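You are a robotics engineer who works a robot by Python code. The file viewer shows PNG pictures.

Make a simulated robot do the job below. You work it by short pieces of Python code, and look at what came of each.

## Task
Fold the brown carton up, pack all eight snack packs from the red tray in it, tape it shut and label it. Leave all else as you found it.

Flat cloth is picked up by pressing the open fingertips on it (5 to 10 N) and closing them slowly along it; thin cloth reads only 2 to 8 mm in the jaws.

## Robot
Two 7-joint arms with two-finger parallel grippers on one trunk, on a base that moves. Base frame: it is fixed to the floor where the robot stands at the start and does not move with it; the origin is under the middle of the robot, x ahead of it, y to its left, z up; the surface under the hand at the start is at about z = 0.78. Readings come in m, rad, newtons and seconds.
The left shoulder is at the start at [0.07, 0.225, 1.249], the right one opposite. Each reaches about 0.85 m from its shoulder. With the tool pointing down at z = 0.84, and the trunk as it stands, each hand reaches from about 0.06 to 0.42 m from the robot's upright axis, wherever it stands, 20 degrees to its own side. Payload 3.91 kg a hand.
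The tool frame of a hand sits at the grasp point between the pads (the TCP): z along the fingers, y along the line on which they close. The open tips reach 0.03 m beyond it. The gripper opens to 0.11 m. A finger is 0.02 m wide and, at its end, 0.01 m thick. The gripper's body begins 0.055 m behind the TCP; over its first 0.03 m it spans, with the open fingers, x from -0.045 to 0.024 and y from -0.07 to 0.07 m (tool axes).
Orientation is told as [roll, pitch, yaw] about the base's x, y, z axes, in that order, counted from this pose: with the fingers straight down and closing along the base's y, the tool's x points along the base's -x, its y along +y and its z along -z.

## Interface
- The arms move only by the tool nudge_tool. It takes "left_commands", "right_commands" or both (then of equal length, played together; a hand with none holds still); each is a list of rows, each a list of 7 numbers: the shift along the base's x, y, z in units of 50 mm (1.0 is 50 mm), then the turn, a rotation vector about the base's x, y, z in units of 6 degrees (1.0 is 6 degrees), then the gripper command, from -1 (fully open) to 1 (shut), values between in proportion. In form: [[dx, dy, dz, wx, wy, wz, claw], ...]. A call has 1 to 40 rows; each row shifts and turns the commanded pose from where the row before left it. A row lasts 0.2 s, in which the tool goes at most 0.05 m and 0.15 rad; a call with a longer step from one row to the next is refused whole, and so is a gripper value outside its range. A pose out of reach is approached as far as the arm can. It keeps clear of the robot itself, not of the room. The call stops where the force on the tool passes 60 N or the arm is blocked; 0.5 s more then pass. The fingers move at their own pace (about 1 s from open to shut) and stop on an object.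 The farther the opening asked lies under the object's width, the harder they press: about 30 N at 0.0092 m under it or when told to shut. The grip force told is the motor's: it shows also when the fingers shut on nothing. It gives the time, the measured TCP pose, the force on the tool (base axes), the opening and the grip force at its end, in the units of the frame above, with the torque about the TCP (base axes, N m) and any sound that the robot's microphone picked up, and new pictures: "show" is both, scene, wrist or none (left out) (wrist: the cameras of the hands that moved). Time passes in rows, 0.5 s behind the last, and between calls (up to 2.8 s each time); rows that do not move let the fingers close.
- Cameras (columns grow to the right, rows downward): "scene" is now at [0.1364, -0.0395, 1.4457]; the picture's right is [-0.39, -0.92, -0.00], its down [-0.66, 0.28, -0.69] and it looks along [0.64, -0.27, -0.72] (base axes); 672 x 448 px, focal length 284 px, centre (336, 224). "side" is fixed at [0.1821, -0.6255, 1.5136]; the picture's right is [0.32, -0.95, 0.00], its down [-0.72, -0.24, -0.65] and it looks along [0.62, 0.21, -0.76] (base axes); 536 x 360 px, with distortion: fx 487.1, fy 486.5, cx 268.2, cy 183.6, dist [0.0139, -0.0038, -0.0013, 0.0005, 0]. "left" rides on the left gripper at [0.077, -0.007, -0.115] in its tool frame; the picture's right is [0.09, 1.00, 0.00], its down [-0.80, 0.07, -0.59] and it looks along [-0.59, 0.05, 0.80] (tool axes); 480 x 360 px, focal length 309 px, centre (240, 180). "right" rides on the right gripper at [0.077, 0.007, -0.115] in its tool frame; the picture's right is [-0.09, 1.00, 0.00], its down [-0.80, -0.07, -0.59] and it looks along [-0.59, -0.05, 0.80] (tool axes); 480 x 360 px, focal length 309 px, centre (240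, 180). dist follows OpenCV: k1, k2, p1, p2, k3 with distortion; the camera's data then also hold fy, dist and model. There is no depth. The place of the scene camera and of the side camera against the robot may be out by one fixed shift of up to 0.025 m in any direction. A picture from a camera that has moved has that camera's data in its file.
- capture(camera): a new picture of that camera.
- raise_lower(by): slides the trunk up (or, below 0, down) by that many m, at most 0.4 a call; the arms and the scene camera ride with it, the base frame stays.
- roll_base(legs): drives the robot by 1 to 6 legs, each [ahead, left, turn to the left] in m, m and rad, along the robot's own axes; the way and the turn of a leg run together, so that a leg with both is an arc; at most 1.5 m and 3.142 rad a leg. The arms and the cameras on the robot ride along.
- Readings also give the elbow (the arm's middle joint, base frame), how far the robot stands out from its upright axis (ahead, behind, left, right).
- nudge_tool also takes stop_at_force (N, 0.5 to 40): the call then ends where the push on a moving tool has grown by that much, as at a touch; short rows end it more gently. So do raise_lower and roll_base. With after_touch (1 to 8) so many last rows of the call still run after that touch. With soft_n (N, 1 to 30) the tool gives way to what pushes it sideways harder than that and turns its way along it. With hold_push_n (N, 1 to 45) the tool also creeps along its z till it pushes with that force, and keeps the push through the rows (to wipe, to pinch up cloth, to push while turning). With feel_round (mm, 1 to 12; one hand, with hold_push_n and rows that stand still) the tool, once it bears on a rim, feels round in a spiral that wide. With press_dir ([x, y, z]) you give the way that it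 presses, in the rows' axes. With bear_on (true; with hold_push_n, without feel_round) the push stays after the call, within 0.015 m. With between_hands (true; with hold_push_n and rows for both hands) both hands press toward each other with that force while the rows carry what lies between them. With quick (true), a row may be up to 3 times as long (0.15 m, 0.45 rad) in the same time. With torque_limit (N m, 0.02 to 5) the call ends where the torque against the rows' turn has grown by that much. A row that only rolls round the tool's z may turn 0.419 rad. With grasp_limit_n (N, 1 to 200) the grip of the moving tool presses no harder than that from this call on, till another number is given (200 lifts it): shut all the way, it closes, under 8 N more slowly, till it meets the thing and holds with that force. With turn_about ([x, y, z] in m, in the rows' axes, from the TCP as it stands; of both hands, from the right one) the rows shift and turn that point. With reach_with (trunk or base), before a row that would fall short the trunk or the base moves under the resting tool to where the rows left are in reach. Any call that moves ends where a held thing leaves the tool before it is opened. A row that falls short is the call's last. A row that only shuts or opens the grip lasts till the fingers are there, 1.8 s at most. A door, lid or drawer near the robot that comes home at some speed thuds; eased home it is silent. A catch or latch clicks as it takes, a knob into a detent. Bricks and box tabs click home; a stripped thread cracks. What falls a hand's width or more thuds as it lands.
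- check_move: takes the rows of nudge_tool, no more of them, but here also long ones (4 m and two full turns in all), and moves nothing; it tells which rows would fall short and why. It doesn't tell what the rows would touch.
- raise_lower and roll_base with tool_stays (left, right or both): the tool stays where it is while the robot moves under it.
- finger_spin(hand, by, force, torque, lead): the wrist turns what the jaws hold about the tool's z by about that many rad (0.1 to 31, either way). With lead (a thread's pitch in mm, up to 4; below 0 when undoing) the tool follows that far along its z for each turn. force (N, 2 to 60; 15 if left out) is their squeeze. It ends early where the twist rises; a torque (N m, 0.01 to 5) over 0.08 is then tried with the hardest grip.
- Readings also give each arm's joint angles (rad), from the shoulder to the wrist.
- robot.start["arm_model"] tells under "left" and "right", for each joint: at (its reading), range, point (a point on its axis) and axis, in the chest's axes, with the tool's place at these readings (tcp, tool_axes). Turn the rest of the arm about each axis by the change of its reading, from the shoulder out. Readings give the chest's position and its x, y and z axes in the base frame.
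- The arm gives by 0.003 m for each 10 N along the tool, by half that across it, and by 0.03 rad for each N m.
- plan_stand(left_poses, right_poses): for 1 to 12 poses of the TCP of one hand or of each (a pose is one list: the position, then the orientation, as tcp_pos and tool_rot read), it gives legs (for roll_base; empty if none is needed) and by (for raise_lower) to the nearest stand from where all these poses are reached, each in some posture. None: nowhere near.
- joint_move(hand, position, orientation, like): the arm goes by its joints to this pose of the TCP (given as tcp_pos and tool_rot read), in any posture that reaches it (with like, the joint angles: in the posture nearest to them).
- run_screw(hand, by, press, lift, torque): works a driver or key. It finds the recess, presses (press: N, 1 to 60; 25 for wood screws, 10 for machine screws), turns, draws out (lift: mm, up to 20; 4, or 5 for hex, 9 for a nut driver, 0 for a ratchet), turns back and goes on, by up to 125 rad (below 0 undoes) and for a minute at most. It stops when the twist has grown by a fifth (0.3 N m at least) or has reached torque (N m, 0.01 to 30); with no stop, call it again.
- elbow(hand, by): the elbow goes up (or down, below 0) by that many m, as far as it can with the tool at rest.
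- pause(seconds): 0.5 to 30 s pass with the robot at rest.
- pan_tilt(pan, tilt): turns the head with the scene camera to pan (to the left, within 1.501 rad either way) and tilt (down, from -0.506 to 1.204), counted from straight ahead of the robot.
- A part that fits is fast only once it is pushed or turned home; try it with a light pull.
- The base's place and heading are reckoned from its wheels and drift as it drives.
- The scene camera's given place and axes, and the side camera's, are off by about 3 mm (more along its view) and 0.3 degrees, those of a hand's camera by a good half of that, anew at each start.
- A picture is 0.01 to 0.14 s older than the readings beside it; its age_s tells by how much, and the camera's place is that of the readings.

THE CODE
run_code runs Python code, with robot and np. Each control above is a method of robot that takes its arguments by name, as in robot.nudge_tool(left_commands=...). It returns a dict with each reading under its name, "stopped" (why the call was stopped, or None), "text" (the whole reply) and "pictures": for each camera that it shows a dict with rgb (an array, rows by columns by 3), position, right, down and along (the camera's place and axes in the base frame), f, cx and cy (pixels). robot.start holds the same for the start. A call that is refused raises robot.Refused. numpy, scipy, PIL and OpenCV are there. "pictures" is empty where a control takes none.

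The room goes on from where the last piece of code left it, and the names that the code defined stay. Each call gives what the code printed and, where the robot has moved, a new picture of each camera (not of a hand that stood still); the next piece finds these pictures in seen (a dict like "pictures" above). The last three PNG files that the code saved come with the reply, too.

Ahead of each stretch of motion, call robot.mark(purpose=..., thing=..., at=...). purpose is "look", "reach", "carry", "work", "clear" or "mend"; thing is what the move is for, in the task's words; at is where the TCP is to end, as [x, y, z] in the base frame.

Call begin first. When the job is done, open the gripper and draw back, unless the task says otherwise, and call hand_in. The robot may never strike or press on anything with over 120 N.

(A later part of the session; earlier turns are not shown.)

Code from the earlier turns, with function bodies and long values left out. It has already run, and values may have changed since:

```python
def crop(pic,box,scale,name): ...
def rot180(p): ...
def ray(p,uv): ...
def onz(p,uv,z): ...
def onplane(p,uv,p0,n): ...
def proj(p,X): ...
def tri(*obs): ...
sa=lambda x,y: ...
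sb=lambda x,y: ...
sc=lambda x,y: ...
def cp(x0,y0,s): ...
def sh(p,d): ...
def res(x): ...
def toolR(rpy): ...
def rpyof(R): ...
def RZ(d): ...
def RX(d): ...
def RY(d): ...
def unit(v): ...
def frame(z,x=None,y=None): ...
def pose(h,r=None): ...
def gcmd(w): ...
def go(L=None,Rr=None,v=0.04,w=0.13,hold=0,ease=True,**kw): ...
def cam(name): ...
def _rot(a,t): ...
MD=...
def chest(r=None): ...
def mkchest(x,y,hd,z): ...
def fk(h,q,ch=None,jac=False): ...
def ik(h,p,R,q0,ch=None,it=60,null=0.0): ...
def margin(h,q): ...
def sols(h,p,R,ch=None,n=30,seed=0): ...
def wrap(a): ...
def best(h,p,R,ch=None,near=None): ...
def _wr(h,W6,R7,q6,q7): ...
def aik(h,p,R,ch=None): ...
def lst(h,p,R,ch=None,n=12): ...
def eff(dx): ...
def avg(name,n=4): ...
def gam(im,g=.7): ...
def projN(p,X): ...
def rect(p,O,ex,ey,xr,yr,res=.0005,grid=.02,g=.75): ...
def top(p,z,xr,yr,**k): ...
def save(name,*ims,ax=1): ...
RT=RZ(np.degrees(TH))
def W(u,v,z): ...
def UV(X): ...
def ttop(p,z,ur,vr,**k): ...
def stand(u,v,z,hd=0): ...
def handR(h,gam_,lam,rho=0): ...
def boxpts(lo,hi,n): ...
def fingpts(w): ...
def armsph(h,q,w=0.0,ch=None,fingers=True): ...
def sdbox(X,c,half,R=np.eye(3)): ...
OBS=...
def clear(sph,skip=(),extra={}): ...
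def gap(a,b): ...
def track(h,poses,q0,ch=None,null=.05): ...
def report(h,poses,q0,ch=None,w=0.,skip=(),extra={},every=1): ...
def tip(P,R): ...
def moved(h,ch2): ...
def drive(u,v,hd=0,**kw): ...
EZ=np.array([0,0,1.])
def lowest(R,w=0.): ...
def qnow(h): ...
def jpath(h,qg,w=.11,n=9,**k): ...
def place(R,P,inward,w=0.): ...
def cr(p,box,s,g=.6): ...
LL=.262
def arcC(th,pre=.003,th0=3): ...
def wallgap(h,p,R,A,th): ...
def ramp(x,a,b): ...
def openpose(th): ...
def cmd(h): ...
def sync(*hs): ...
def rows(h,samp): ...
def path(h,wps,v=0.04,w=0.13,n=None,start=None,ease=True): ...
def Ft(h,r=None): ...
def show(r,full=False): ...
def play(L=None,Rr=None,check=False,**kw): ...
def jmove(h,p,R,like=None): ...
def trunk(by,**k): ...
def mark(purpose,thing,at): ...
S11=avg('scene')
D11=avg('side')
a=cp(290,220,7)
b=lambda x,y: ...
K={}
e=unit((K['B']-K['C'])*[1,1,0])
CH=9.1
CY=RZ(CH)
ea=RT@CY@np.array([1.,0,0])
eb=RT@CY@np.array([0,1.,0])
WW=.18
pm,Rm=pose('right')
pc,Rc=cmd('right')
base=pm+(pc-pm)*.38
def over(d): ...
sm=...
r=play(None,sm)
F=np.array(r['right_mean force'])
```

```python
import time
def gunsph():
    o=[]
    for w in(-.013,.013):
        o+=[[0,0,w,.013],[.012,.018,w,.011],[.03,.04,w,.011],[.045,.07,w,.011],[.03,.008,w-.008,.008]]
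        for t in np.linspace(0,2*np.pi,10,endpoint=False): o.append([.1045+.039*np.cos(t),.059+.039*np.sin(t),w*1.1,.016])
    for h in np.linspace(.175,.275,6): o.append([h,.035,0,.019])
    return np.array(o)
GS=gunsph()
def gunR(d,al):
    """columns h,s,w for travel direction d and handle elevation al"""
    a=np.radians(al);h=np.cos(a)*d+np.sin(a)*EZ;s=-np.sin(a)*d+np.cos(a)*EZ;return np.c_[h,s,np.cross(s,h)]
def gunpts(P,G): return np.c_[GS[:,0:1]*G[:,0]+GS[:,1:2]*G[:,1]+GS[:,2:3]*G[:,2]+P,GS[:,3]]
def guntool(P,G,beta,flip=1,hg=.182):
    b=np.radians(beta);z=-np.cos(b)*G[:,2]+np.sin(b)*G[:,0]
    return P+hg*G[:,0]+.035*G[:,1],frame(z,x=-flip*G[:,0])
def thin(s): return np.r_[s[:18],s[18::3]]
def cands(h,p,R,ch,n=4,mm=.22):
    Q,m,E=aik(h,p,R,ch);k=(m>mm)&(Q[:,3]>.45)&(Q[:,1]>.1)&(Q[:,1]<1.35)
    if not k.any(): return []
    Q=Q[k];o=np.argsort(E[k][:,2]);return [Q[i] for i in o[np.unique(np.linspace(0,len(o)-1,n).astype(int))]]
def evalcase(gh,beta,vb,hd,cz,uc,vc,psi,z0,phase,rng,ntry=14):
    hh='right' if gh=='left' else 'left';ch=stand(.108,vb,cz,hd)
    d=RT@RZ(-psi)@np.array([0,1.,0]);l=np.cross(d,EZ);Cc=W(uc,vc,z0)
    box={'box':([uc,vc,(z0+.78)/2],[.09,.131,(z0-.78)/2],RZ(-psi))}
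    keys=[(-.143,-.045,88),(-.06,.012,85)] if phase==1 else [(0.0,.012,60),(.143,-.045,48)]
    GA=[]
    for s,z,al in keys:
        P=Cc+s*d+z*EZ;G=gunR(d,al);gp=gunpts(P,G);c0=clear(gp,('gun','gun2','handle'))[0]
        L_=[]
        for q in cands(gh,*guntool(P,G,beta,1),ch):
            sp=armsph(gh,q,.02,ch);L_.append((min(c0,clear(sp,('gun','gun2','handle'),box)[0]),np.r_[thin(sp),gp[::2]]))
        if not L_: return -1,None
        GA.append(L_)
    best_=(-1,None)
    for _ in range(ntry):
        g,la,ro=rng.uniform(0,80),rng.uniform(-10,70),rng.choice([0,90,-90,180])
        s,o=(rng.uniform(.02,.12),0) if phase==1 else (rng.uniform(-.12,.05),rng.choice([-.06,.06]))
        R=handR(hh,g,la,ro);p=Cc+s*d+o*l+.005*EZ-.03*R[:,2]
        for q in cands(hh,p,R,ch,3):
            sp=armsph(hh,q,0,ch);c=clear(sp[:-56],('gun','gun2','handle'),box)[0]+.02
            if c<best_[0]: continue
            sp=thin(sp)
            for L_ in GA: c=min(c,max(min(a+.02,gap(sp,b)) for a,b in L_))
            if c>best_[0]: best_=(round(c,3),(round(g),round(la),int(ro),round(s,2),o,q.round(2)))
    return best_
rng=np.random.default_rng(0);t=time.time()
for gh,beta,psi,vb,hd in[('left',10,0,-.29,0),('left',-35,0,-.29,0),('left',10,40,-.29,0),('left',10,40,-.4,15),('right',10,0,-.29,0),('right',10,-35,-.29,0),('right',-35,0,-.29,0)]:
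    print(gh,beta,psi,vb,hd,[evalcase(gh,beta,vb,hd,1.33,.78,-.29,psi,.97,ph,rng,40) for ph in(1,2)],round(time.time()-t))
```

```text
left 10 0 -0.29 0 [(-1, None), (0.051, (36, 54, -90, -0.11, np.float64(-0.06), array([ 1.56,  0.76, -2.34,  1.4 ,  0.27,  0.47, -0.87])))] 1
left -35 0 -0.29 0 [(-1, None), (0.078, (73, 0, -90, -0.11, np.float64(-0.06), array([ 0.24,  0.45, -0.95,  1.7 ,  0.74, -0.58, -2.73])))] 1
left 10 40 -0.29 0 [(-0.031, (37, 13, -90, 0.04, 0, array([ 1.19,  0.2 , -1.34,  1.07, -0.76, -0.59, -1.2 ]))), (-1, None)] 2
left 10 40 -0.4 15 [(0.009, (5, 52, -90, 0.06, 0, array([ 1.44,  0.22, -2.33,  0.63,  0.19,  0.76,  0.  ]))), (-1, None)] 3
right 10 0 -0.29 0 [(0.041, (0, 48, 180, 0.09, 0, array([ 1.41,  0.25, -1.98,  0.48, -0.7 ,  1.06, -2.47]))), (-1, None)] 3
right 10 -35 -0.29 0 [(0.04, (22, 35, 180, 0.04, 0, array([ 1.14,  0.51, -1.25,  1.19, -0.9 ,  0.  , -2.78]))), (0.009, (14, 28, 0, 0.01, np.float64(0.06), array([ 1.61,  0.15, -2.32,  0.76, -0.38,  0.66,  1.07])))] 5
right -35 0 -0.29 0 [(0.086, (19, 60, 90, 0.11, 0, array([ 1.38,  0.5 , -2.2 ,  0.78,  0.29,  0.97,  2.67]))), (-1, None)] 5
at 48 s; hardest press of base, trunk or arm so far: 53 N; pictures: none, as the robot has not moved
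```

```python
def cands(h,p,R,ch,n=4,mm=.08):
    Q,m,E=aik(h,p,R,ch)
    if not len(m): return []
    lo,hi=MD[h]['rg'].T;mj=np.minimum(Q-lo,hi-Q).min(1)
    k=(mj>.2)&(Q[:,3]>.42)&(Q[:,1]>np.where(Q[:,0]>.7,-.08,.05))&(Q[:,1]<1.35)
    if not k.any(): return []
    Q=Q[k];o=np.argsort(E[k][:,2]);return [Q[i] for i in o[np.unique(np.linspace(0,len(o)-1,n).astype(int))]]
rng=np.random.default_rng(1);t=time.time();RES=[]
while time.time()-t<100:
    gh=rng.choice(['left','right']);beta=rng.choice([8,-35]);psi=rng.uniform(-5,55) if gh=='left' else rng.uniform(-75,10)
    par=(str(gh),int(beta),round(rng.uniform(-.6,-.26),2),round(rng.uniform(-25,35)),round(rng.uniform(1.2,1.44),2),round(.645+.09*np.cos(np.radians(psi))+.131*abs(np.sin(np.radians(psi)))+rng.uniform(-.01,.03),3),round(rng.uniform(-.38,-.2),2),round(psi))
    if evalcase(*par,.97,2,rng,0)is None: pass
    a1=evalcase(*par,.97,2,rng,6)
    if a1[1] is None: continue
    a0=evalcase(*par,.97,1,rng,6)
    if a0[1] is None: continue
    a0=max(a0,evalcase(*par,.97,1,rng,30),key=lambda x:x[0]);a1=max(a1,evalcase(*par,.97,2,rng,30),key=lambda x:x[0])
    RES.append((min(a0[0],a1[0]),par,a0,a1))
print(len(RES))
for gh in('left','right'):
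  for beta in(8,-35):
    for x in sorted([x for x in RES if x[1][:2]==(gh,beta)],key=lambda x:-x[0])[:6]: print(x[0],tuple(map(str,x[1])),x[2][0],x[2][1][:4],x[3][0],x[3][1][:5])
```

```text
60
0.026 ('left', '8', '-0.33', '-5', '1.21', '0.733', '-0.31', '-4') 0.026 (63, 1, 0, 0.1) 0.031 (6, 37, 90, -0.09, np.float64(0.06))
0.02 ('left', '8', '-0.26', '-12', '1.24', '0.751', '-0.28', '-2') 0.02 (65, 8, -90, 0.11) 0.046 (45, 44, 0, -0.04, np.float64(-0.06))
0.013 ('left', '8', '-0.39', '3', '1.24', '0.793', '-0.37', '13') 0.013 (77, 1, 90, 0.08) 0.054 (44, 27, 0, -0.08, np.float64(-0.06))
0.008 ('left', '8', '-0.54', '20', '1.23', '0.74', '-0.3', '3') 0.008 (78, 14, 0, 0.06) 0.049 (47, 64, 90, -0.11, np.float64(0.06))
0.005 ('left', '8', '-0.29', '17', '1.22', '0.803', '-0.22', '25') 0.005 (34, 2, 0, 0.1) 0.054 (50, 50, -90, -0.09, np.float64(-0.06))
-0.004 ('left', '8', '-0.5', '26', '1.25', '0.746', '-0.24', '3') -0.004 (75, 25, 0, 0.1) 0.054 (21, 33, 0, -0.11, np.float64(-0.06))
0.031 ('left', '-35', '-0.27', '-16', '1.33', '0.768', '-0.33', '1') 0.031 (60, 7, 90, 0.05) 0.076 (24, 67, 0, -0.1, np.float64(-0.06))
0.029 ('left', '-35', '-0.35', '-1', '1.4', '0.777', '-0.36', '12') 0.029 (63, 18, 90, 0.1) 0.07 (22, 52, -90, -0.09, np.float64(-0.06))
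0.026 ('left', '-35', '-0.44', '9', '1.34', '0.745', '-0.32', '4') 0.026 (62, -6, -90, 0.04) 0.095 (2, 65, 0, -0.12, np.float64(0.06))
0.023 ('left', '-35', '-0.29', '4', '1.38', '0.763', '-0.2', '10') 0.023 (72, 2, 90, 0.03) 0.079 (50, 52, 90, -0.11, np.float64(-0.06))
0.022 ('left', '-35', '-0.45', '15', '1.32', '0.763', '-0.28', '5') 0.022 (50, -3, 0, 0.03) 0.078 (53, 14, 0, -0.11, np.float64(-0.06))
0.02 ('left', '-35', '-0.48', '15', '1.25', '0.773', '-0.32', '13') 0.02 (76, -4, 90, 0.03) 0.078 (62, 70, 90, -0.11, np.float64(0.06))
0.012 ('right', '8', '-0.38', '30', '1.29', '0.742', '-0.31', '0') 0.043 (39, 5, -90, 0.11) 0.012 (76, 9, 0, 0.01, np.float64(-0.06))
0.01 ('right', '8', '-0.36', '27', '1.24', '0.78', '-0.3', '-9') 0.043 (55, 59, 90, 0.09) 0.01 (76, 6, 90, 0.05, np.float64(-0.06))
0.006 ('right', '8', '-0.43', '22', '1.28', '0.767', '-0.37', '-7') 0.043 (22, 48, 0, 0.08) 0.006 (71, 14, 0, -0.05, np.float64(-0.06))
-0.001 ('right', '8', '-0.34', '10', '1.26', '0.806', '-0.29', '-27') 0.042 (1, 42, -90, 0.09) -0.001 (22, 35, 180, 0.03, np.float64(0.06))
-0.01 ('right', '8', '-0.31', '20', '1.36', '0.787', '-0.25', '-31') 0.043 (20, 38, 90, 0.07) -0.01 (62, -4, 90, 0.04, np.float64(-0.06))
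-0.011 ('right', '8', '-0.42', '14', '1.33', '0.799', '-0.3', '-49') 0.038 (29, 2, 90, 0.07) -0.011 (34, 34, 90, -0.01, np.float64(0.06))
0.029 ('right', '-35', '-0.34', '7', '1.37', '0.811', '-0.31', '-47') 0.031 (15, -8, -90, 0.11) 0.029 (79, -2, 0, 0.04, np.float64(-0.06))
0.018 ('right', '-35', '-0.33', '17', '1.27', '0.807', '-0.35', '-53') 0.02 (50, 20, 0, 0.07) 0.018 (59, 57, 0, 0.04, np.float64(0.06))
0.007 ('right', '-35', '-0.45', '22', '1.24', '0.793', '-0.31', '-63') 0.014 (58, 48, -90, 0.11) 0.007 (69, 50, -90, 0.0, np.float64(0.06))
-0.007 ('right', '-35', '-0.31', '8', '1.42', '0.792', '-0.29', '-40') 0.069 (32, -5, 90, 0.12) -0.007 (78, 23, 180, 0.01, np.float64(-0.06))
-0.008 ('right', '-35', '-0.42', '12', '1.32', '0.814', '-0.31', '-52') 0.015 (24, 44, -90, 0.04) -0.008 (69, -4, 0, -0.01, np.float64(-0.06))
-0.01 ('right', '-35', '-0.28', '21', '1.23', '0.799', '-0.25', '-24') 0.092 (23, 25, 90, 0.11) -0.01 (78, 55, 90, -0.07, np.float64(-0.06))
at 48 s; hardest press of base, trunk or arm so far: 53 N; pictures: none, as the robot has not moved
```

```python
def touchpose(P,R,side=-1): return np.array(P)-.03*R[:,2]-side*.009*R[:,0],R
TC=W(.803,-.320,.871)
def s1(f,pre=0.0):
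    ang=90*ramp(f,.08,.88);yaw=9.1*(1-ramp(f,.15,.85));Y=RZ(yaw)
    a=np.radians(ang);need=.1395*np.sin(a)+.091*np.cos(a)
    u=.803+(.748-.803)*ramp(f,.35,.95);v=-.320+.012*ramp(f,.2,.9)
    z=.78+need+.018*ramp(f,0,.15)*(1-ramp(f,.86,1.0))
    c=W(u,v,z);b=RT@Y@np.array([0,1.,0])
    Rl=Y@handR('left',32-27*ang/90,38,0);Rr=Y@handR('right',73-ang,45+8*ang/90,0)
    box=(UV(c),[.1395,.131,.091],Y@RY(ang))
    return touchpose(c+(.131-pre)*b,Rl),touchpose(c-(.131-pre)*b,Rr),box
fs=np.linspace(0,1,21)
def boxclear(b,skip=('table',)):
    X=boxpts(-np.array(b[1]),b[1],[4,6,4])@b[2].T+b[0];return clear(np.c_[X@RT.T,np.zeros(len(X))],skip)
print([boxclear(s1(f)[2]) for f in fs[::2]])
pm,Rm=cmd('right');p1,R1=s1(0,-.015)[1]
wpR=[(pm+.03*EZ-.01*eb,Rm,0),(pm+.025*EZ-.055*eb,CY@handR('right',42,12),.02),(p1-.02*eb+.035*EZ,CY@handR('right',65,40),.09),(p1,R1,.11)]
smR=path('right',wpR);smL=path('left',[s1(0,-.012)[0]],n=len(smR))
tube={'tube':s1(0)[2]}
tr=report('right',[s[:2] for s in smR],qnow('right'),w=.08,extra=tube,every=2)
tl=report('left',[s[:2] for s in smL],qnow('left'),extra=tube,every=6)
print()
report('right',[s1(f)[1] for f in fs],tr[-1][0],w=.11,every=2);report('left',[s1(f)[0] for f in fs],tl[-1][0],every=4);
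```

```text
[(0.036, 'disp'), (0.036, 'disp'), (0.028, 'disp'), (0.03, 'disp'), (0.028, 'card'), (0.055, 'wall'), (0.078, 'card'), (0.07, 'disp'), (0.044, 'disp'), (0.03, 'disp'), (0.029, 'disp')]
   right 0 [ 1.36  0.44 -1.23  1.12 -1.24 -0.7   0.37] e0.000 m0.22 (0.0, 'tube')
   right 2 [ 1.3   0.62 -1.16  1.25 -1.09 -0.51  0.2 ] e0.000 m0.38 (0.02, 'tube')
   right 4 [ 1.21  0.76 -1.1   1.27 -0.92 -0.23  0.01] e0.000 m0.55 (0.038, 'tube')
   right 6 [ 1.05  0.82 -1.08  1.23 -0.66  0.04 -0.19] e0.000 m0.80 (0.038, 'tube')
   right 8 [ 0.95  0.76 -1.09  1.04 -0.5   0.39 -0.38] e0.000 m0.97 (0.035, 'tube')
   right 10 [ 0.93  0.59 -1.16  0.68 -0.37  0.78 -0.56] e0.000 m0.64 (0.022, 'tube')
   right 11 [ 0.93  0.51 -1.19  0.55 -0.33  0.88 -0.6 ] e0.000 m0.52 (0.013, 'tray')
   left 0 [ 1.03  0.84 -1.26  1.38 -0.58 -0.03  0.2 ] e0.000 m0.88 (0.055, 'card')
   left 6 [ 1.02  0.75 -1.26  1.32 -0.59 -0.02  0.24] e0.000 m0.88 (0.035, 'tube')
   left 11 [ 1.01  0.69 -1.27  1.27 -0.59 -0.01  0.27] e0.000 m0.87 (0.011, 'tube')

   right 0 [ 0.91  0.52 -1.17  0.62 -0.33  0.83 -0.61] e0.000 m0.58 (0.013, 'tray')
   right 2 [ 0.91  0.57 -1.15  0.7  -0.34  0.79 -0.6 ] e0.000 m0.66 (0.027, 'tray')
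   right 4 [ 0.95  0.61 -1.15  0.78 -0.44  0.72 -0.53] e0.000 m0.74 (0.049, 'tray')
   right 6 [ 1.05  0.65 -1.18  0.83 -0.62  0.64 -0.39] e0.000 m0.79 (0.083, 'table')
   right 8 [ 1.21  0.6  -1.27  0.75 -0.86  0.64 -0.24] e0.000 m0.61 (0.115, 'table')
   right 10 [ 1.39  0.45 -1.48  0.49 -1.08  0.8  -0.11] e0.000 m0.38 (0.141, 'disp')
   right 12 [ 1.47  0.3  -1.95  0.31 -1.    1.23  0.23] e0.000 m0.27 (0.129, 'disp')
   right 14 [ 1.45  0.25 -2.17  0.26 -0.8   1.47  0.61] e0.000 m0.22 (0.117, 'disp')
   right 16 [ 1.4   0.22 -2.24  0.21 -0.66  1.59  0.84] e0.000 m0.18 (0.107, 'disp')
   right 18 [ 1.39  0.23 -2.25  0.22 -0.65  1.6   0.87] e0.000 m0.18 (0.099, 'disp')
   right 20 [ 1.35  0.22 -2.25  0.19 -0.58  1.6   0.92] e0.000 m0.15 (0.087, 'disp')
   left 0 [ 1.01  0.66 -1.27  1.26 -0.59 -0.03  0.27] e0.000 m0.87 (0.051, 'card')
   left 4 [ 1.07  0.68 -1.24  1.3  -0.68 -0.03  0.33] e0.000 m0.78 (0.067, 'card')
   left 8 [ 1.22  0.62 -1.23  1.17 -0.93  0.09  0.39] e0.000 m0.53 (0.102, 'card')
   left 12 [ 1.34  0.52 -1.27  0.94 -1.15  0.27  0.36] e0.000 m0.32 (0.112, 'card')
   left 16 [ 1.36  0.46 -1.34  0.8  -1.25  0.37  0.3 ] e0.000 m0.22 (0.097, 'card')
   left 20 [ 1.32  0.47 -1.34  0.81 -1.22  0.37  0.29] e0.000 m0.24 (0.086, 'card')
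at 48 s; hardest press of base, trunk or arm so far: 53 N; pictures: none, as the robot has not moved
```

```python
def s1(f,pre=0.0):
    ang=90*ramp(f,.08,.88);yaw=9.1*(1-ramp(f,.15,.85));Y=RZ(yaw)
    a=np.radians(ang);need=.1395*np.sin(a)+.091*np.cos(a)
    u=.803+(.740-.803)*ramp(f,.3,.9);v=-.320+.015*ramp(f,.2,.9)
    z=.78+need+.016*ramp(f,0,.15)*(1-ramp(f,.86,1.0))
    c=W(u,v,z);b=RT@Y@np.array([0,1.,0]);up=RT@Y@RY(ang)@EZ
    Rl=Y@handR('left',32-22*ang/90,38,0);Rr=Y@handR('right',81-ang,44+16*ang/90,0)
    box=(UV(c),[.1395,.131,.091],Y@RY(ang))
    return touchpose(c+(.131-pre)*b+.006*up,Rl),touchpose(c-(.131-pre)*b+.011*up,Rr),box
print([boxclear(s1(f)[2]) for f in fs[::2]])
p1,R1=s1(0,-.012)[1]
wpR=[(pm+.03*EZ-.01*eb,Rm,0),(pm+.025*EZ-.055*eb,CY@handR('right',44,12),.02),(p1-.018*eb+.03*EZ,CY@handR('right',70,38),.085),(p1,R1,.10)]
smR=path('right',wpR);smL=path('left',[s1(0,-.010)[0]],n=len(smR))
tr=report('right',[s[:2] for s in smR],qnow('right'),w=.1,extra=tube,every=3)
report('right',[s1(f)[1] for f in fs],tr[-1][0],w=.1,every=4)
play(smL+[(*s1(f)[0],1) for f in fs],smR+[(*s1(f)[1],-.8) for f in fs],check=True)
mark('reach','brown carton, end walls',p1)
r=play(smL,smR)
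```

```text
[(0.036, 'disp'), (0.036, 'disp'), (0.028, 'disp'), (0.029, 'disp'), (0.025, 'card'), (0.052, 'card'), (0.067, 'card'), (0.059, 'disp'), (0.032, 'disp'), (0.021, 'disp'), (0.021, 'disp')]
   right 0 [ 1.36  0.45 -1.22  1.12 -1.25 -0.7   0.37] e0.000 m0.22 (-0.0, 'tube')
   right 3 [ 1.24  0.73 -1.13  1.3  -0.95 -0.37  0.09] e0.000 m0.52 (0.03, 'tube')
   right 6 [ 1.01  0.84 -1.1   1.27 -0.55  0.05 -0.22] e0.000 m0.92 (0.036, 'tube')
   right 9 [ 0.88  0.7  -1.13  0.91 -0.28  0.62 -0.48] e0.000 m0.87 (0.029, 'tube')
   right 11 [ 0.87  0.54 -1.16  0.63 -0.16  0.89 -0.61] e0.000 m0.59 (0.011, 'tube')
   right 0 [ 0.86  0.54 -1.15  0.67 -0.16  0.85 -0.61] e0.000 m0.64 (0.017, 'tray')
   right 4 [ 0.91  0.63 -1.16  0.82 -0.26  0.76 -0.53] e0.000 m0.79 (0.05, 'tray')
   right 8 [ 1.17  0.66 -1.28  0.84 -0.7   0.68 -0.25] e0.000 m0.77 (0.12, 'table')
   right 12 [ 1.42  0.41 -1.67  0.43 -1.05  1.06  0.04] e0.000 m0.40 (0.132, 'disp')
   right 16 [ 1.38  0.3  -2.02  0.29 -0.86  1.46  0.52] e0.000 m0.25 (0.1, 'disp')
   right 20 [ 1.33  0.28 -2.05  0.24 -0.75  1.5   0.62] e0.000 m0.21 (0.079, 'tray')
every row is in reach
t 51.7 stopped None | base [0.0541, -0.3012, -0.181] chest z 1.2512
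  left uvz [ 0.7674 -0.1559  0.8939] z [ 0.51 -0.54 -0.67] F [-0.5 -0.4 -0.1] T [ 0.02  0.01 -0.03] w 0.0001 gf 23.7 q [ 1.01  0.69 -1.25  1.27 -0.61 -0.02  0.26]
  right uvz [ 0.8135 -0.4903  0.8845] z [ 0.59  0.8  -0.11] F [-0.4 -1.6  2.5] T [-0.02 -0.01  0.  ] w 0.0993 gf 0.1 q [ 0.87  0.52 -1.16  0.59 -0.18  0.91 -0.63]
  dev left [0.2 1.2 1.6] mm 0.3 deg
  dev right [-1.5  0.3  0.1] mm 0.2 deg
at 52 s; hardest press of base, trunk or arm so far: 53 N; pictures: scene, right, left, side
```

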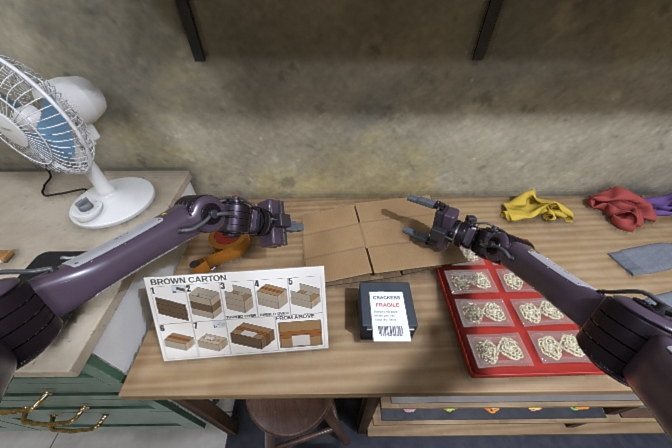

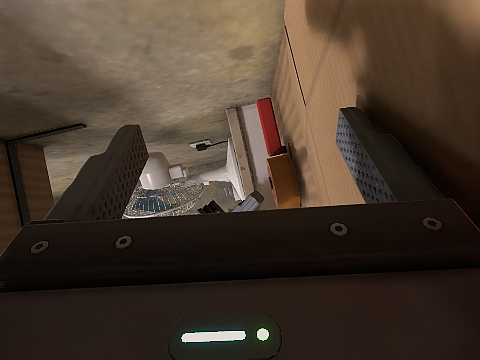

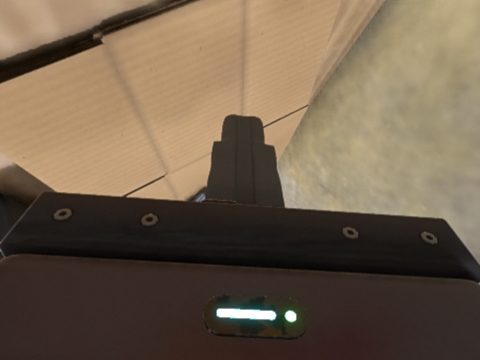

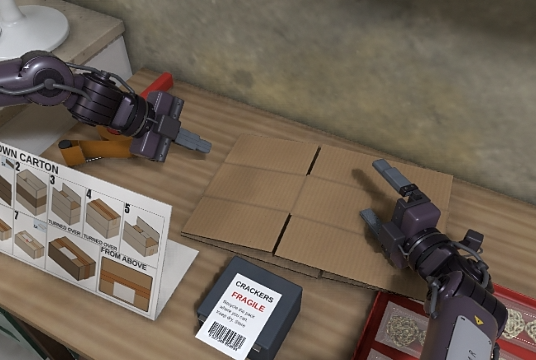

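```python
S12=avg('scene');D12=avg('side')
save('a.png',cr(S12,(290,180,500,295),6.5,.7))
save('b.png',cr(D12,(170,115,480,310),4.5,.7))
P_,R_=pose('right');print([UV(P_+R_@[0,y,.03]) for y in(-.06,.06)])
```

```text
[array([ 0.8404, -0.4648,  0.9404]), array([ 0.822 , -0.4678,  0.8219])]
at 52 s; hardest press of base, trunk or arm so far: 53 N; pictures: a.png, b.png
```

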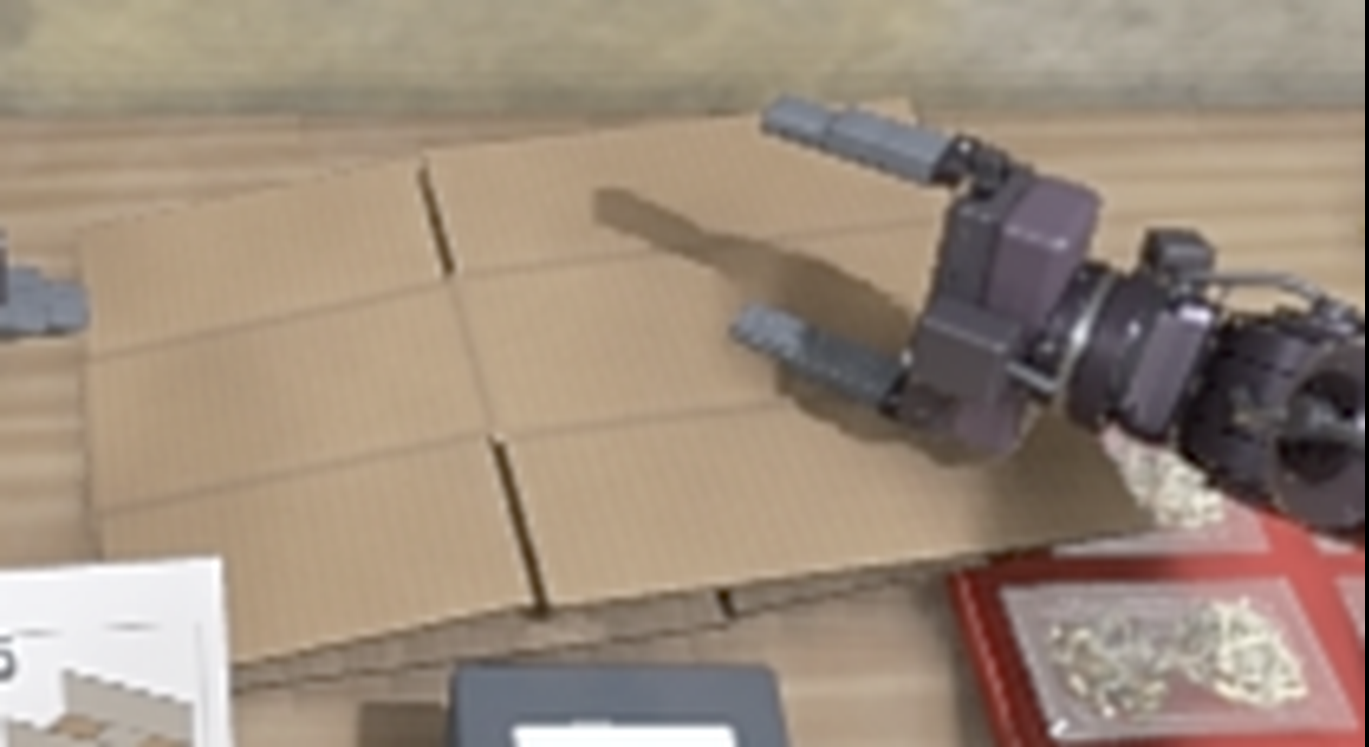

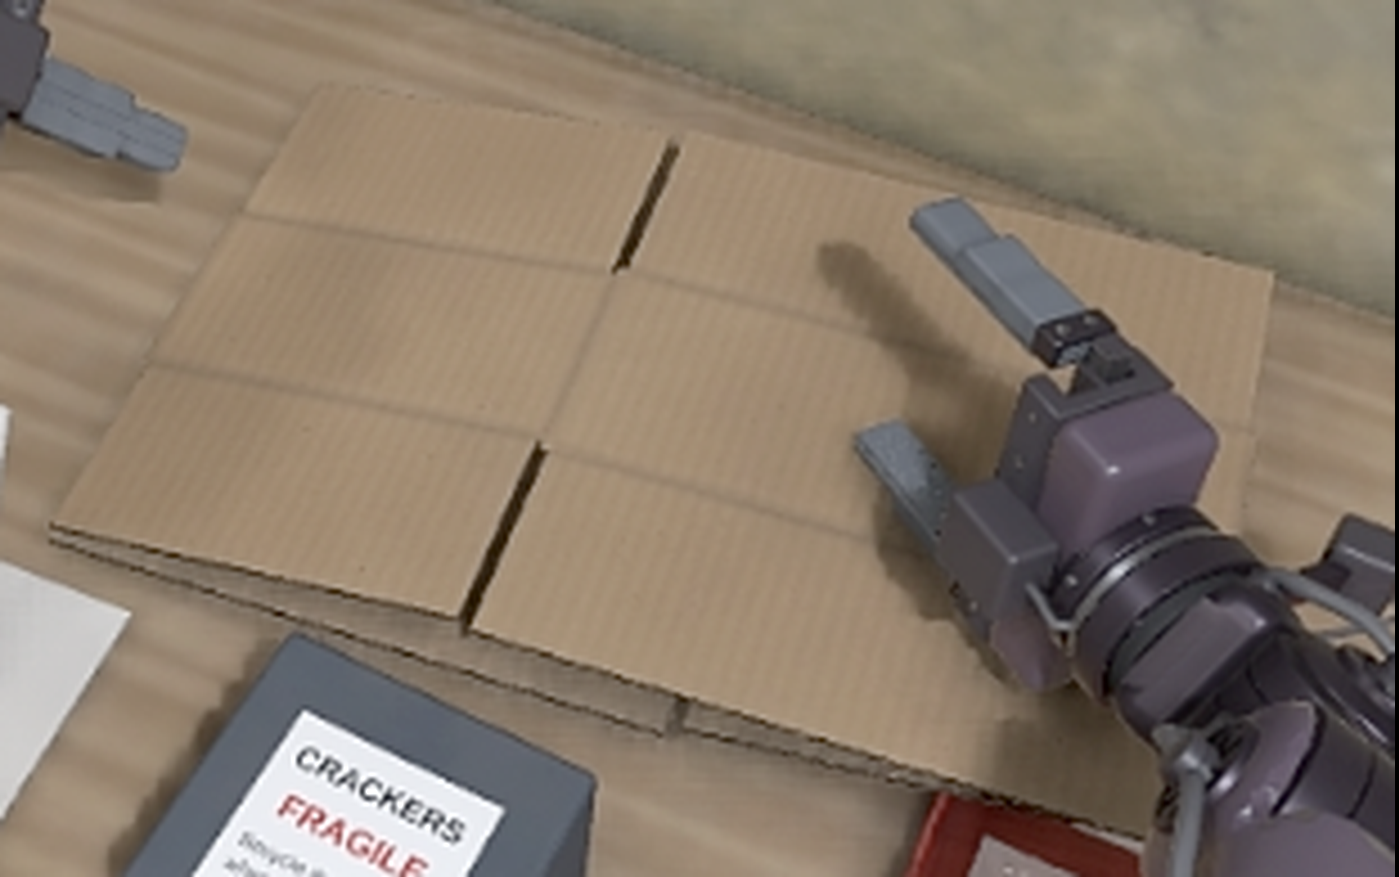

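```python
sync('right');pm,Rm=pose('right')
RR=CY@handR('right',45,14)
wp=[(pm+.06*EZ-.02*eb,CY@handR('right',70,38),.06),tip(W(.85,-.62,.965),RR)+(0,),tip(W(.855,-.665,.93),RR)+(0,)]
sm=path('right',wp)
report('right',[s[:2] for s in sm],qnow('right'),every=3)
mark('mend','brown carton: hand off it, back to its right edge',sm[-1][0])
r=play(None,sm+[sm[-1]]*3)
S13=avg('scene');D13=avg('side')
save('a.png',cr(S13,(290,160,500,295),6.5,.7))
```

```text
right 0 [ 0.86  0.63 -1.12  0.79 -0.23  0.77 -0.59] e0.000 m0.75 (0.036, 'tray')
   right 3 [ 0.97  0.86 -1.08  1.1  -0.49  0.34 -0.35] e0.000 m0.97 (0.115, 'tray')
   right 6 [ 1.19  0.88 -1.14  1.03 -0.81  0.09 -0.23] e0.000 m0.66 (0.157, 'tray')
   right 8 [ 1.19  0.82 -1.19  0.8  -0.78  0.22 -0.35] e0.000 m0.69 (0.125, 'tray')
t 54.6 stopped None | base [0.0541, -0.3012, -0.181] chest z 1.252
  left uvz [ 0.7674 -0.1564  0.8937] z [ 0.51 -0.54 -0.67] F [ 0.2  0.1 -0. ] T [-0.02 -0.01 -0.01] w 0.0001 gf 24.1 q [ 1.01  0.68 -1.25  1.26 -0.61 -0.02  0.26]
  right uvz [ 0.8358 -0.6754  0.9494] z [ 0.64  0.35 -0.68] F [-0.  -0.3 -0.1] T [0.01 0.   0.02] w 0.0 gf 23.3 q [ 1.2   0.81 -1.23  0.78 -0.75  0.25 -0.34]
  dev right [-0.   0.  -1.2] mm 0.5 deg
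at 55 s; hardest press of base, trunk or arm so far: 53 N; pictures: scene, right, side, a.png
```

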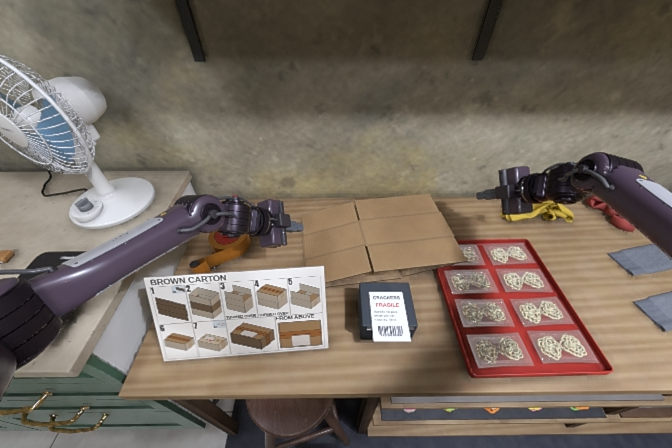

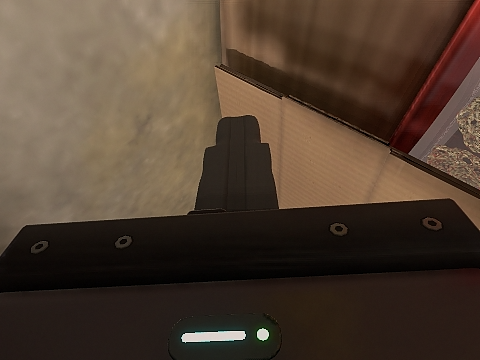

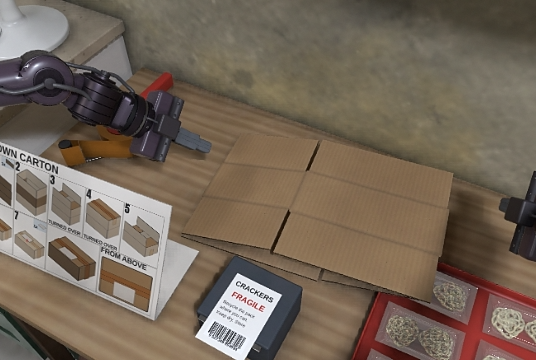

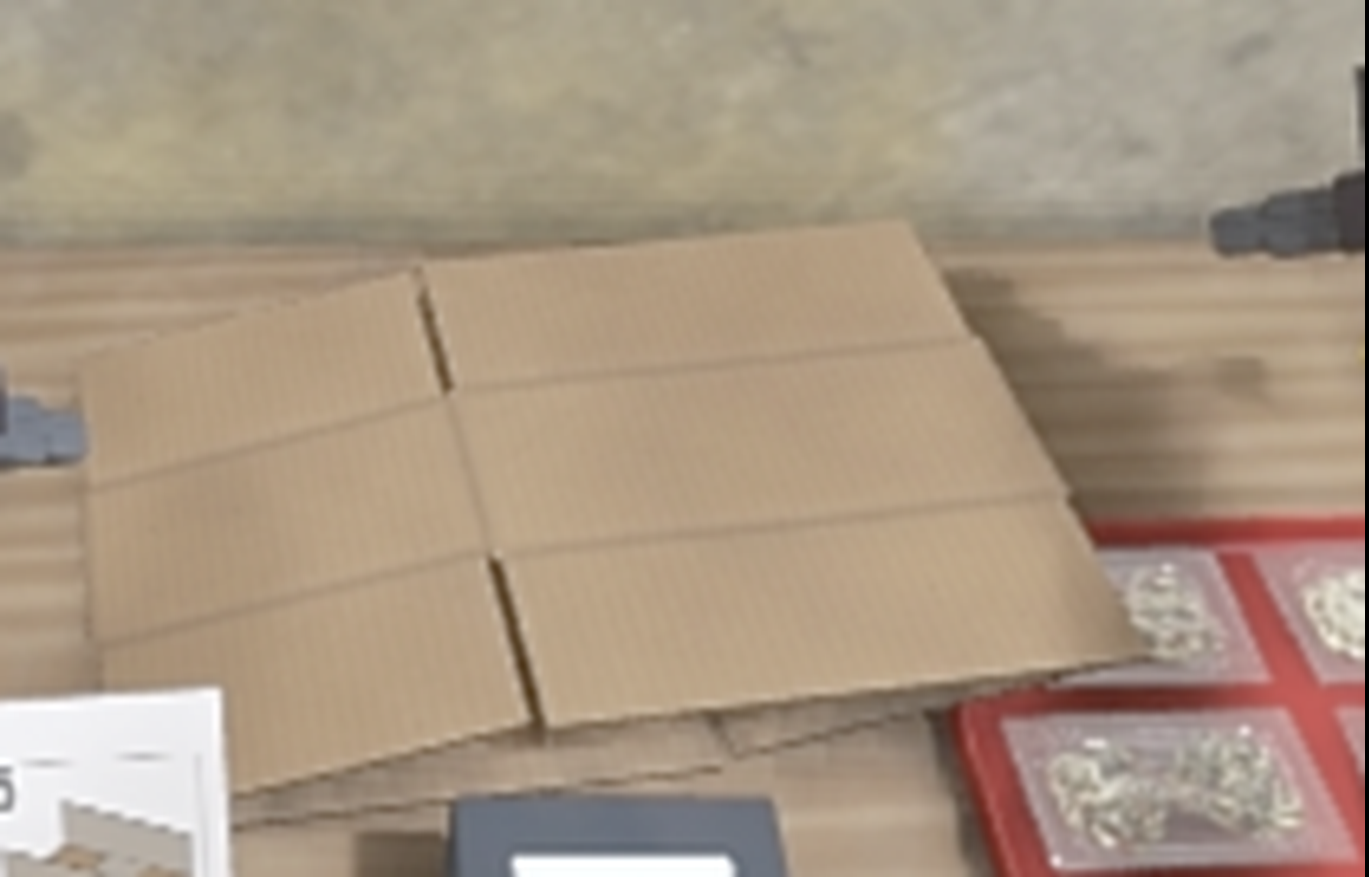

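```python
L13=avg('left');R13=avg('right')
save('a.png',ttop(L13,.783,(.62,.96),(-.26,-.12),res=.0004,grid=.01),ttop(D13,.783,(.62,.96),(-.26,-.12),res=.0004,grid=.01),ttop(R13,.826,(.68,1.02),(-.68,-.54),res=.0004,grid=.01,g=.55),ttop(D13,.826,(.68,1.02),(-.68,-.54),res=.0004,grid=.01))
```

```text
at 55 s; hardest press of base, trunk or arm so far: 53 N; pictures: a.png
```

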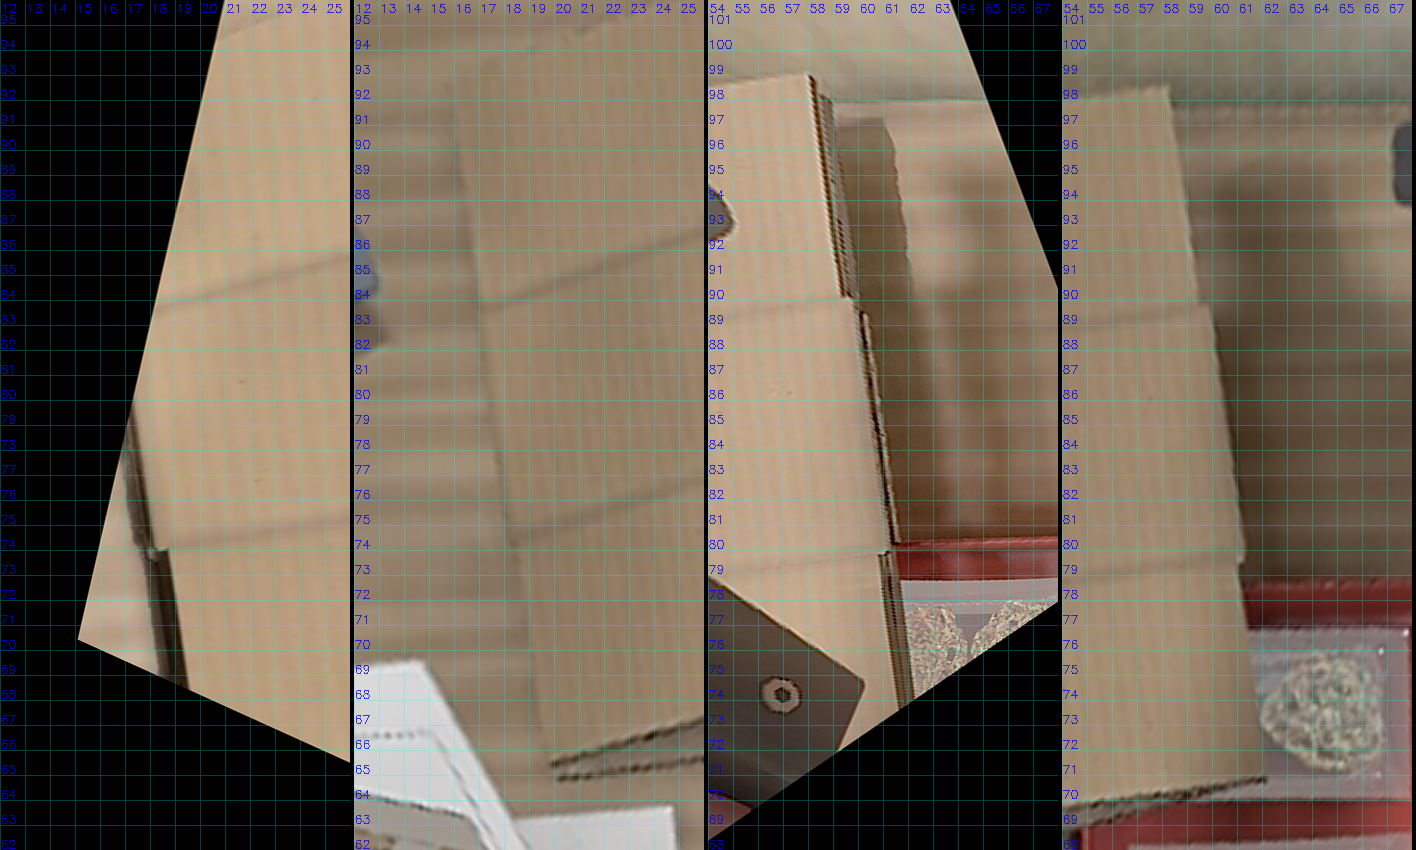

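```python
CH=8.2;CY=RZ(CH);ea=RT@CY@np.array([1.,0,0]);eb=RT@CY@np.array([0,1.,0]);A1=W(.787,-.174,.78)
def panels(A,th):
    t=-np.cos(np.radians(th))*eb+np.sin(np.radians(th))*EZ;Dd=A-LL*eb;B=A+WW*t;Cc=Dd+WW*t;o={}
    for k,(p,q) in{'AB':(A,B),'BC':(B,Cc),'CD':(Dd,Cc)}.items():
        e=unit(q-p);o[k]=(UV((p+q)/2),[.14,np.linalg.norm(q-p)/2,.001],RT.T@np.c_[ea,e,np.cross(ea,e)])
    return o,Dd,Cc,t
def dense(w): return np.concatenate([boxpts([-.009,min(s*w/2,s*(w/2+.010)),-.05],[.009,max(s*w/2,s*(w/2+.010)),.03],[2,2,41]) for s in(1,-1)])
def op2(th,pre=.002):
    A=A1-.028*eb*ramp(th,30,80);o,Dd,Cc,t=panels(A,th)
    Rl=CY@handR('left',24+4*ramp(th,40,85),14+18*ramp(th,35,85),0)
    pl=place(Rl,A+EZ*.0005+.002*ea,-eb)
    w=.10*ramp(th,52,86);Rr=CY@handR('right',35+46*ramp(th,35,88),22+22*ramp(th,20,75),0)
    tipz=Cc[2]-.014-.012*ramp(th,14,50)
    p=Cc-.05*eb+EZ*(tipz-Cc[2])-Rr@np.array([0,-(w/2+.005),.03])*0
    s=1 if Rr[2,1]>0 else -1
    p=p-Rr@np.array([0,s*(w/2+.005*ramp(th,35,80)),.03])+.009*ea*ramp(th,52,86)
    X=dense(w)@Rr.T+p;k=X[:,2]<=Cc[2]
    wall=(Dd@eb)+(X[k,2]-Dd[2])/t[2]*(t@eb)
    p=p+eb*((wall-X[k]@eb).min()+pre)
    return (pl,Rl,1.),(p,Rr,gcmd(w)),o,w
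ths=np.r_[13.5,np.arange(16,90,3.5),90]
chL=(chest()[0]-[0,0,.05],chest()[1]);ql=qnow('left');qr=qnow('right')
for th in ths[::2]:
    a,b,o,w=op2(th);ql,el,_=ik('left',*a[:2],ql,chL);qr,er,_=ik('right',*b[:2],qr,chL)
    print(th,UV(b[0]).round(3),qr.round(2),round(er,3),clear(armsph('right',qr,w,chL)),clear(armsph('right',qr,w,chL,False),list(OBS),o),'|',ql[3].round(2),clear(armsph('left',ql,0,chL),('table',)),clear(armsph('left',ql,0,chL),('table','gun','gun2')),clear(armsph('left',ql,0,chL,False),list(OBS),o))
```

```text
13.5 [ 0.835 -0.62   0.831] [ 1.27  0.46 -1.49  0.25 -0.85  0.55 -0.35] 0.0 (0.019, 'table') (0.023, 'BC') | 1.03 (0.05, 'gun') (0.062, 'card') (0.058, 'AB')
19.5 [ 0.835 -0.617  0.848] [ 1.28  0.51 -1.36  0.35 -0.92  0.43 -0.4 ] 0.0 (0.033, 'tray') (0.022, 'BC') | 1.03 (0.05, 'gun') (0.062, 'card') (0.055, 'AB')
26.5 [ 0.833 -0.607  0.866] [ 1.26  0.57 -1.26  0.48 -0.97  0.33 -0.4 ] 0.0 (0.045, 'tray') (0.02, 'BC') | 1.03 (0.05, 'gun') (0.062, 'card') (0.05, 'AB')
33.5 [ 0.832 -0.596  0.881] [ 1.28  0.57 -1.25  0.49 -1.01  0.36 -0.39] 0.0 (0.056, 'tray') (0.017, 'BC') | 1.03 (0.05, 'gun') (0.062, 'card') (0.045, 'AB')
40.5 [ 0.83  -0.584  0.894] [ 1.28  0.59 -1.22  0.52 -1.03  0.4  -0.4 ] 0.0 (0.067, 'tray') (0.011, 'BC') | 1.03 (0.05, 'gun') (0.062, 'card') (0.04, 'AB')
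47.5 [ 0.827 -0.572  0.905] [ 1.21  0.65 -1.12  0.65 -0.99  0.41 -0.42] 0.0 (0.078, 'tray') (-0.0, 'CD') | 1.04 (0.045, 'gun') (0.061, 'card') (0.036, 'AB')
54.5 [ 0.823 -0.564  0.914] [ 1.13  0.71 -1.04  0.76 -0.91  0.48 -0.47] 0.0 (0.079, 'tray') (0.008, 'CD') | 1.06 (0.039, 'gun') (0.058, 'card') (0.034, 'AB')
61.5 [ 0.817 -0.556  0.913] [ 1.02  0.74 -0.97  0.83 -0.8   0.56 -0.55] 0.0 (0.066, 'tray') (0.017, 'CD') | 1.07 (0.033, 'gun') (0.051, 'card') (0.032, 'AB')
68.5 [ 0.813 -0.544  0.904] [ 0.93  0.73 -0.93  0.85 -0.68  0.65 -0.64] 0.0 (0.047, 'tray') (0.023, 'CD') | 1.08 (0.027, 'gun') (0.044, 'card') (0.03, 'AB')
75.5 [ 0.812 -0.529  0.892] [ 0.86  0.7  -0.9   0.85 -0.57  0.71 -0.73] 0.0 (0.029, 'tray') (0.025, 'CD') | 1.09 (0.024, 'gun') (0.038, 'card') (0.027, 'AB')
82.5 [ 0.813 -0.51   0.884] [ 0.81  0.65 -0.88  0.84 -0.49  0.73 -0.78] 0.0 (0.017, 'tray') (0.028, 'CD') | 1.09 (0.023, 'gun') (0.034, 'card') (0.022, 'AB')
89.5 [ 0.811 -0.49   0.883] [ 0.78  0.64 -0.86  0.89 -0.45  0.69 -0.79] 0.0 (0.015, 'tray') (0.03, 'CD') | 1.09 (0.022, 'gun') (0.034, 'card') (0.015, 'AB')
at 55 s; hardest press of base, trunk or arm so far: 53 N; pictures: none, as the robot has not moved
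```

```python
def op2(th,pre=.002):
    A=A1-.022*eb*ramp(th,30,80);o,Dd,Cc,t=panels(A,th)
    Rl=CY@handR('left',24+4*ramp(th,40,85),14+18*ramp(th,35,85),0)
    pl=place(Rl,A+EZ*.0005+.002*ea,-eb)
    w=.10*ramp(th,55,87);Rr=CY@handR('right',39+42*ramp(th,42,88),22+22*ramp(th,18,62),0)
    tipz=Cc[2]-.014-.012*ramp(th,40,75)
    p=Cc-.05*eb+EZ*(tipz-Cc[2])
    s=1 if Rr[2,1]>0 else -1
    p=p-Rr@np.array([0,s*(w/2+.005*ramp(th,35,80)),.03])+.009*ea*ramp(th,52,86)
    X=dense(w)@Rr.T+p;k=X[:,2]<=Cc[2]
    wall=(Dd@eb)+(X[k,2]-Dd[2])/t[2]*(t@eb)
    p=p+eb*((wall-X[k]@eb).min()+pre)
    return (pl,Rl,1.),(p,Rr,gcmd(w)),o,w
chL=(chest()[0]-[0,0,.07],chest()[1]);ql=qnow('left');qr=qnow('right')
for th in ths[::2]:
    a,b,o,w=op2(th);ql,el,_=ik('left',*a[:2],ql,chL);qr,er,_=ik('right',*b[:2],qr,chL)
    print(th,UV(b[0]).round(3),qr.round(2),round(er,3),clear(armsph('right',qr,w,chL)),clear(armsph('right',qr,w,chL,False),list(OBS),o),'|',ql[3].round(2),clear(armsph('left',ql,0,chL),('table',)),clear(armsph('left',ql,0,chL),('table','gun','gun2')),clear(armsph('left',ql,0,chL,False),list(OBS),o))
print('after trunk drop',clear(armsph('left',qnow('left'),0,chL),('table',),op2(13.5)[2]),clear(armsph('right',qnow('right'),0,chL),(),op2(13.5)[2]))
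```

```text
13.5 [ 0.834 -0.621  0.83 ] [ 1.21  0.64 -1.3   0.57 -0.82  0.38 -0.35] 0.0 (0.016, 'tray') (0.015, 'BC') | 1.07 (0.05, 'gun') (0.062, 'card') (0.058, 'AB')
19.5 [ 0.833 -0.617  0.848] [ 1.22  0.68 -1.27  0.65 -0.85  0.33 -0.33] 0.0 (0.033, 'tray') (0.015, 'BC') | 1.07 (0.05, 'gun') (0.062, 'card') (0.055, 'AB')
26.5 [ 0.832 -0.61   0.868] [ 1.25  0.69 -1.27  0.67 -0.9   0.35 -0.32] 0.0 (0.048, 'tray') (0.016, 'BC') | 1.07 (0.05, 'gun') (0.062, 'card') (0.05, 'AB')
33.5 [ 0.832 -0.601  0.886] [ 1.29  0.66 -1.29  0.62 -0.95  0.44 -0.34] 0.0 (0.062, 'tray') (0.016, 'BC') | 1.07 (0.05, 'gun') (0.062, 'card') (0.045, 'AB')
40.5 [ 0.831 -0.592  0.902] [ 1.35  0.6  -1.35  0.49 -1.01  0.59 -0.39] 0.0 (0.076, 'tray') (0.019, 'BC') | 1.07 (0.049, 'gun') (0.062, 'card') (0.04, 'AB')
47.5 [ 0.829 -0.581  0.915] [ 1.38  0.57 -1.41  0.42 -1.02  0.74 -0.41] 0.0 (0.088, 'tray') (0.02, 'BC') | 1.08 (0.045, 'gun') (0.059, 'card') (0.036, 'AB')
54.5 [ 0.826 -0.568  0.922] [ 1.31  0.62 -1.27  0.53 -1.    0.72 -0.48] 0.0 (0.086, 'tray') (0.023, 'CD') | 1.1 (0.038, 'gun') (0.054, 'card') (0.034, 'AB')
61.5 [ 0.821 -0.555  0.921] [ 1.14  0.7  -1.03  0.72 -0.93  0.63 -0.56] 0.0 (0.075, 'tray') (0.024, 'CD') | 1.12 (0.03, 'gun') (0.047, 'card') (0.032, 'AB')
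68.5 [ 0.814 -0.539  0.911] [ 0.96  0.74 -0.89  0.89 -0.78  0.6  -0.63] 0.0 (0.055, 'tray') (0.024, 'CD') | 1.13 (0.023, 'gun') (0.041, 'card') (0.03, 'AB')
75.5 [ 0.812 -0.523  0.896] [ 0.85  0.72 -0.83  0.93 -0.63  0.63 -0.71] 0.0 (0.034, 'tray') (0.026, 'CD') | 1.14 (0.019, 'gun') (0.034, 'card') (0.027, 'AB')
82.5 [ 0.812 -0.504  0.885] [ 0.79  0.68 -0.81  0.93 -0.53  0.66 -0.78] 0.0 (0.019, 'tray') (0.029, 'CD') | 1.14 (0.017, 'gun') (0.031, 'card') (0.022, 'AB')
89.5 [ 0.811 -0.485  0.883] [ 0.76  0.66 -0.8   0.97 -0.5   0.63 -0.79] 0.0 (0.015, 'tray') (0.03, 'CD') | 1.14 (0.017, 'gun') (0.031, 'card') (0.015, 'AB')
after trunk drop (0.009, 'gun') (0.055, 'BC')
at 55 s; hardest press of base, trunk or arm so far: 53 N; pictures: none, as the robot has not moved
```

```python
a,b,o,w=op2(13.5,0)
mark('reach','brown carton, folded edges',b[0])
go(L=[(a[0]+.009*eb+.080*EZ,a[1],0)],Rr=[(b[0]-.022*eb+.074*EZ,b[1],0)])
r=trunk(-.07)
go(L=[(a[0]+.007*eb+.001*EZ,a[1]),(a[0]+.002*eb-.0008*EZ,a[1])],Rr=[(b[0]-.012*eb,b[1]),(b[0]-.001*eb,b[1])],v=.006,hold=3)
```

```text
t 56.7 stopped None | base [0.0541, -0.3012, -0.181] chest z 1.252
  left uvz [ 0.7809 -0.1496  0.8948] z [ 0.42 -0.18 -0.89] F [ 0.6 -0.4 -0.1] T [ 0.01 -0.03 -0.02] w 0.0001 gf 23.4 q [ 1.2   0.48 -1.32  1.09 -0.96 -0.35  0.46]
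  right uvz [ 0.8381 -0.6444  0.9043] z [ 0.53  0.45 -0.72] F [-0.3 -0.3  0. ] T [ 0.03 -0.    0.03] w 0.0 gf 23.4 q [ 1.28  0.52 -1.47  0.3  -0.82  0.57 -0.37]
  dev left [-1.6 -1.2  1. ] mm 0.1 deg
  dev right [0.9 0.5 0.7] mm 0.2 deg
t 58.2 stopped None | base [0.0541, -0.3012, -0.181] chest z 1.1841
  left uvz [ 0.782  -0.1491  0.8262] z [ 0.43 -0.18 -0.89] F [-0.2 -0.1  0.3] T [0.01 0.01 0.01] w 0.0001 gf 23.1 q [ 1.21  0.48 -1.34  1.09 -0.96 -0.34  0.48]
  right uvz [ 0.8395 -0.6437  0.8351] z [ 0.53  0.45 -0.72] F [-0.2  0.3 -0.9] T [0.02 0.01 0.01] w 0.0 gf 23.5 q [ 1.28  0.52 -1.48  0.3  -0.8   0.58 -0.36]
t 60.3 stopped None | base [0.0541, -0.3011, -0.181] chest z 1.1841
  left uvz [ 0.7824 -0.1528  0.8117] z [ 0.43 -0.18 -0.89] F [-1.2  2.2  2.6] T [ 0.12  0.03 -0.02] w 0.0001 gf 23.6 q [ 1.19  0.45 -1.35  1.05 -0.93 -0.34  0.46]
  right uvz [ 0.8341 -0.6254  0.8289] z [ 0.52  0.46 -0.72] F [-0.1 -0.1 -0.2] T [-0.02  0.01 -0.01] w 0.0 gf 23.5 q [ 1.23  0.59 -1.34  0.46 -0.83  0.44 -0.37]
  dev left [-1.1  2.6 -1.3] mm 0.2 deg
  dev right [-0.  -1.3 -0.7] mm 0.6 deg
at 60 s; hardest press of base, trunk or arm so far: 53 N; pictures: scene, right, left, side
```

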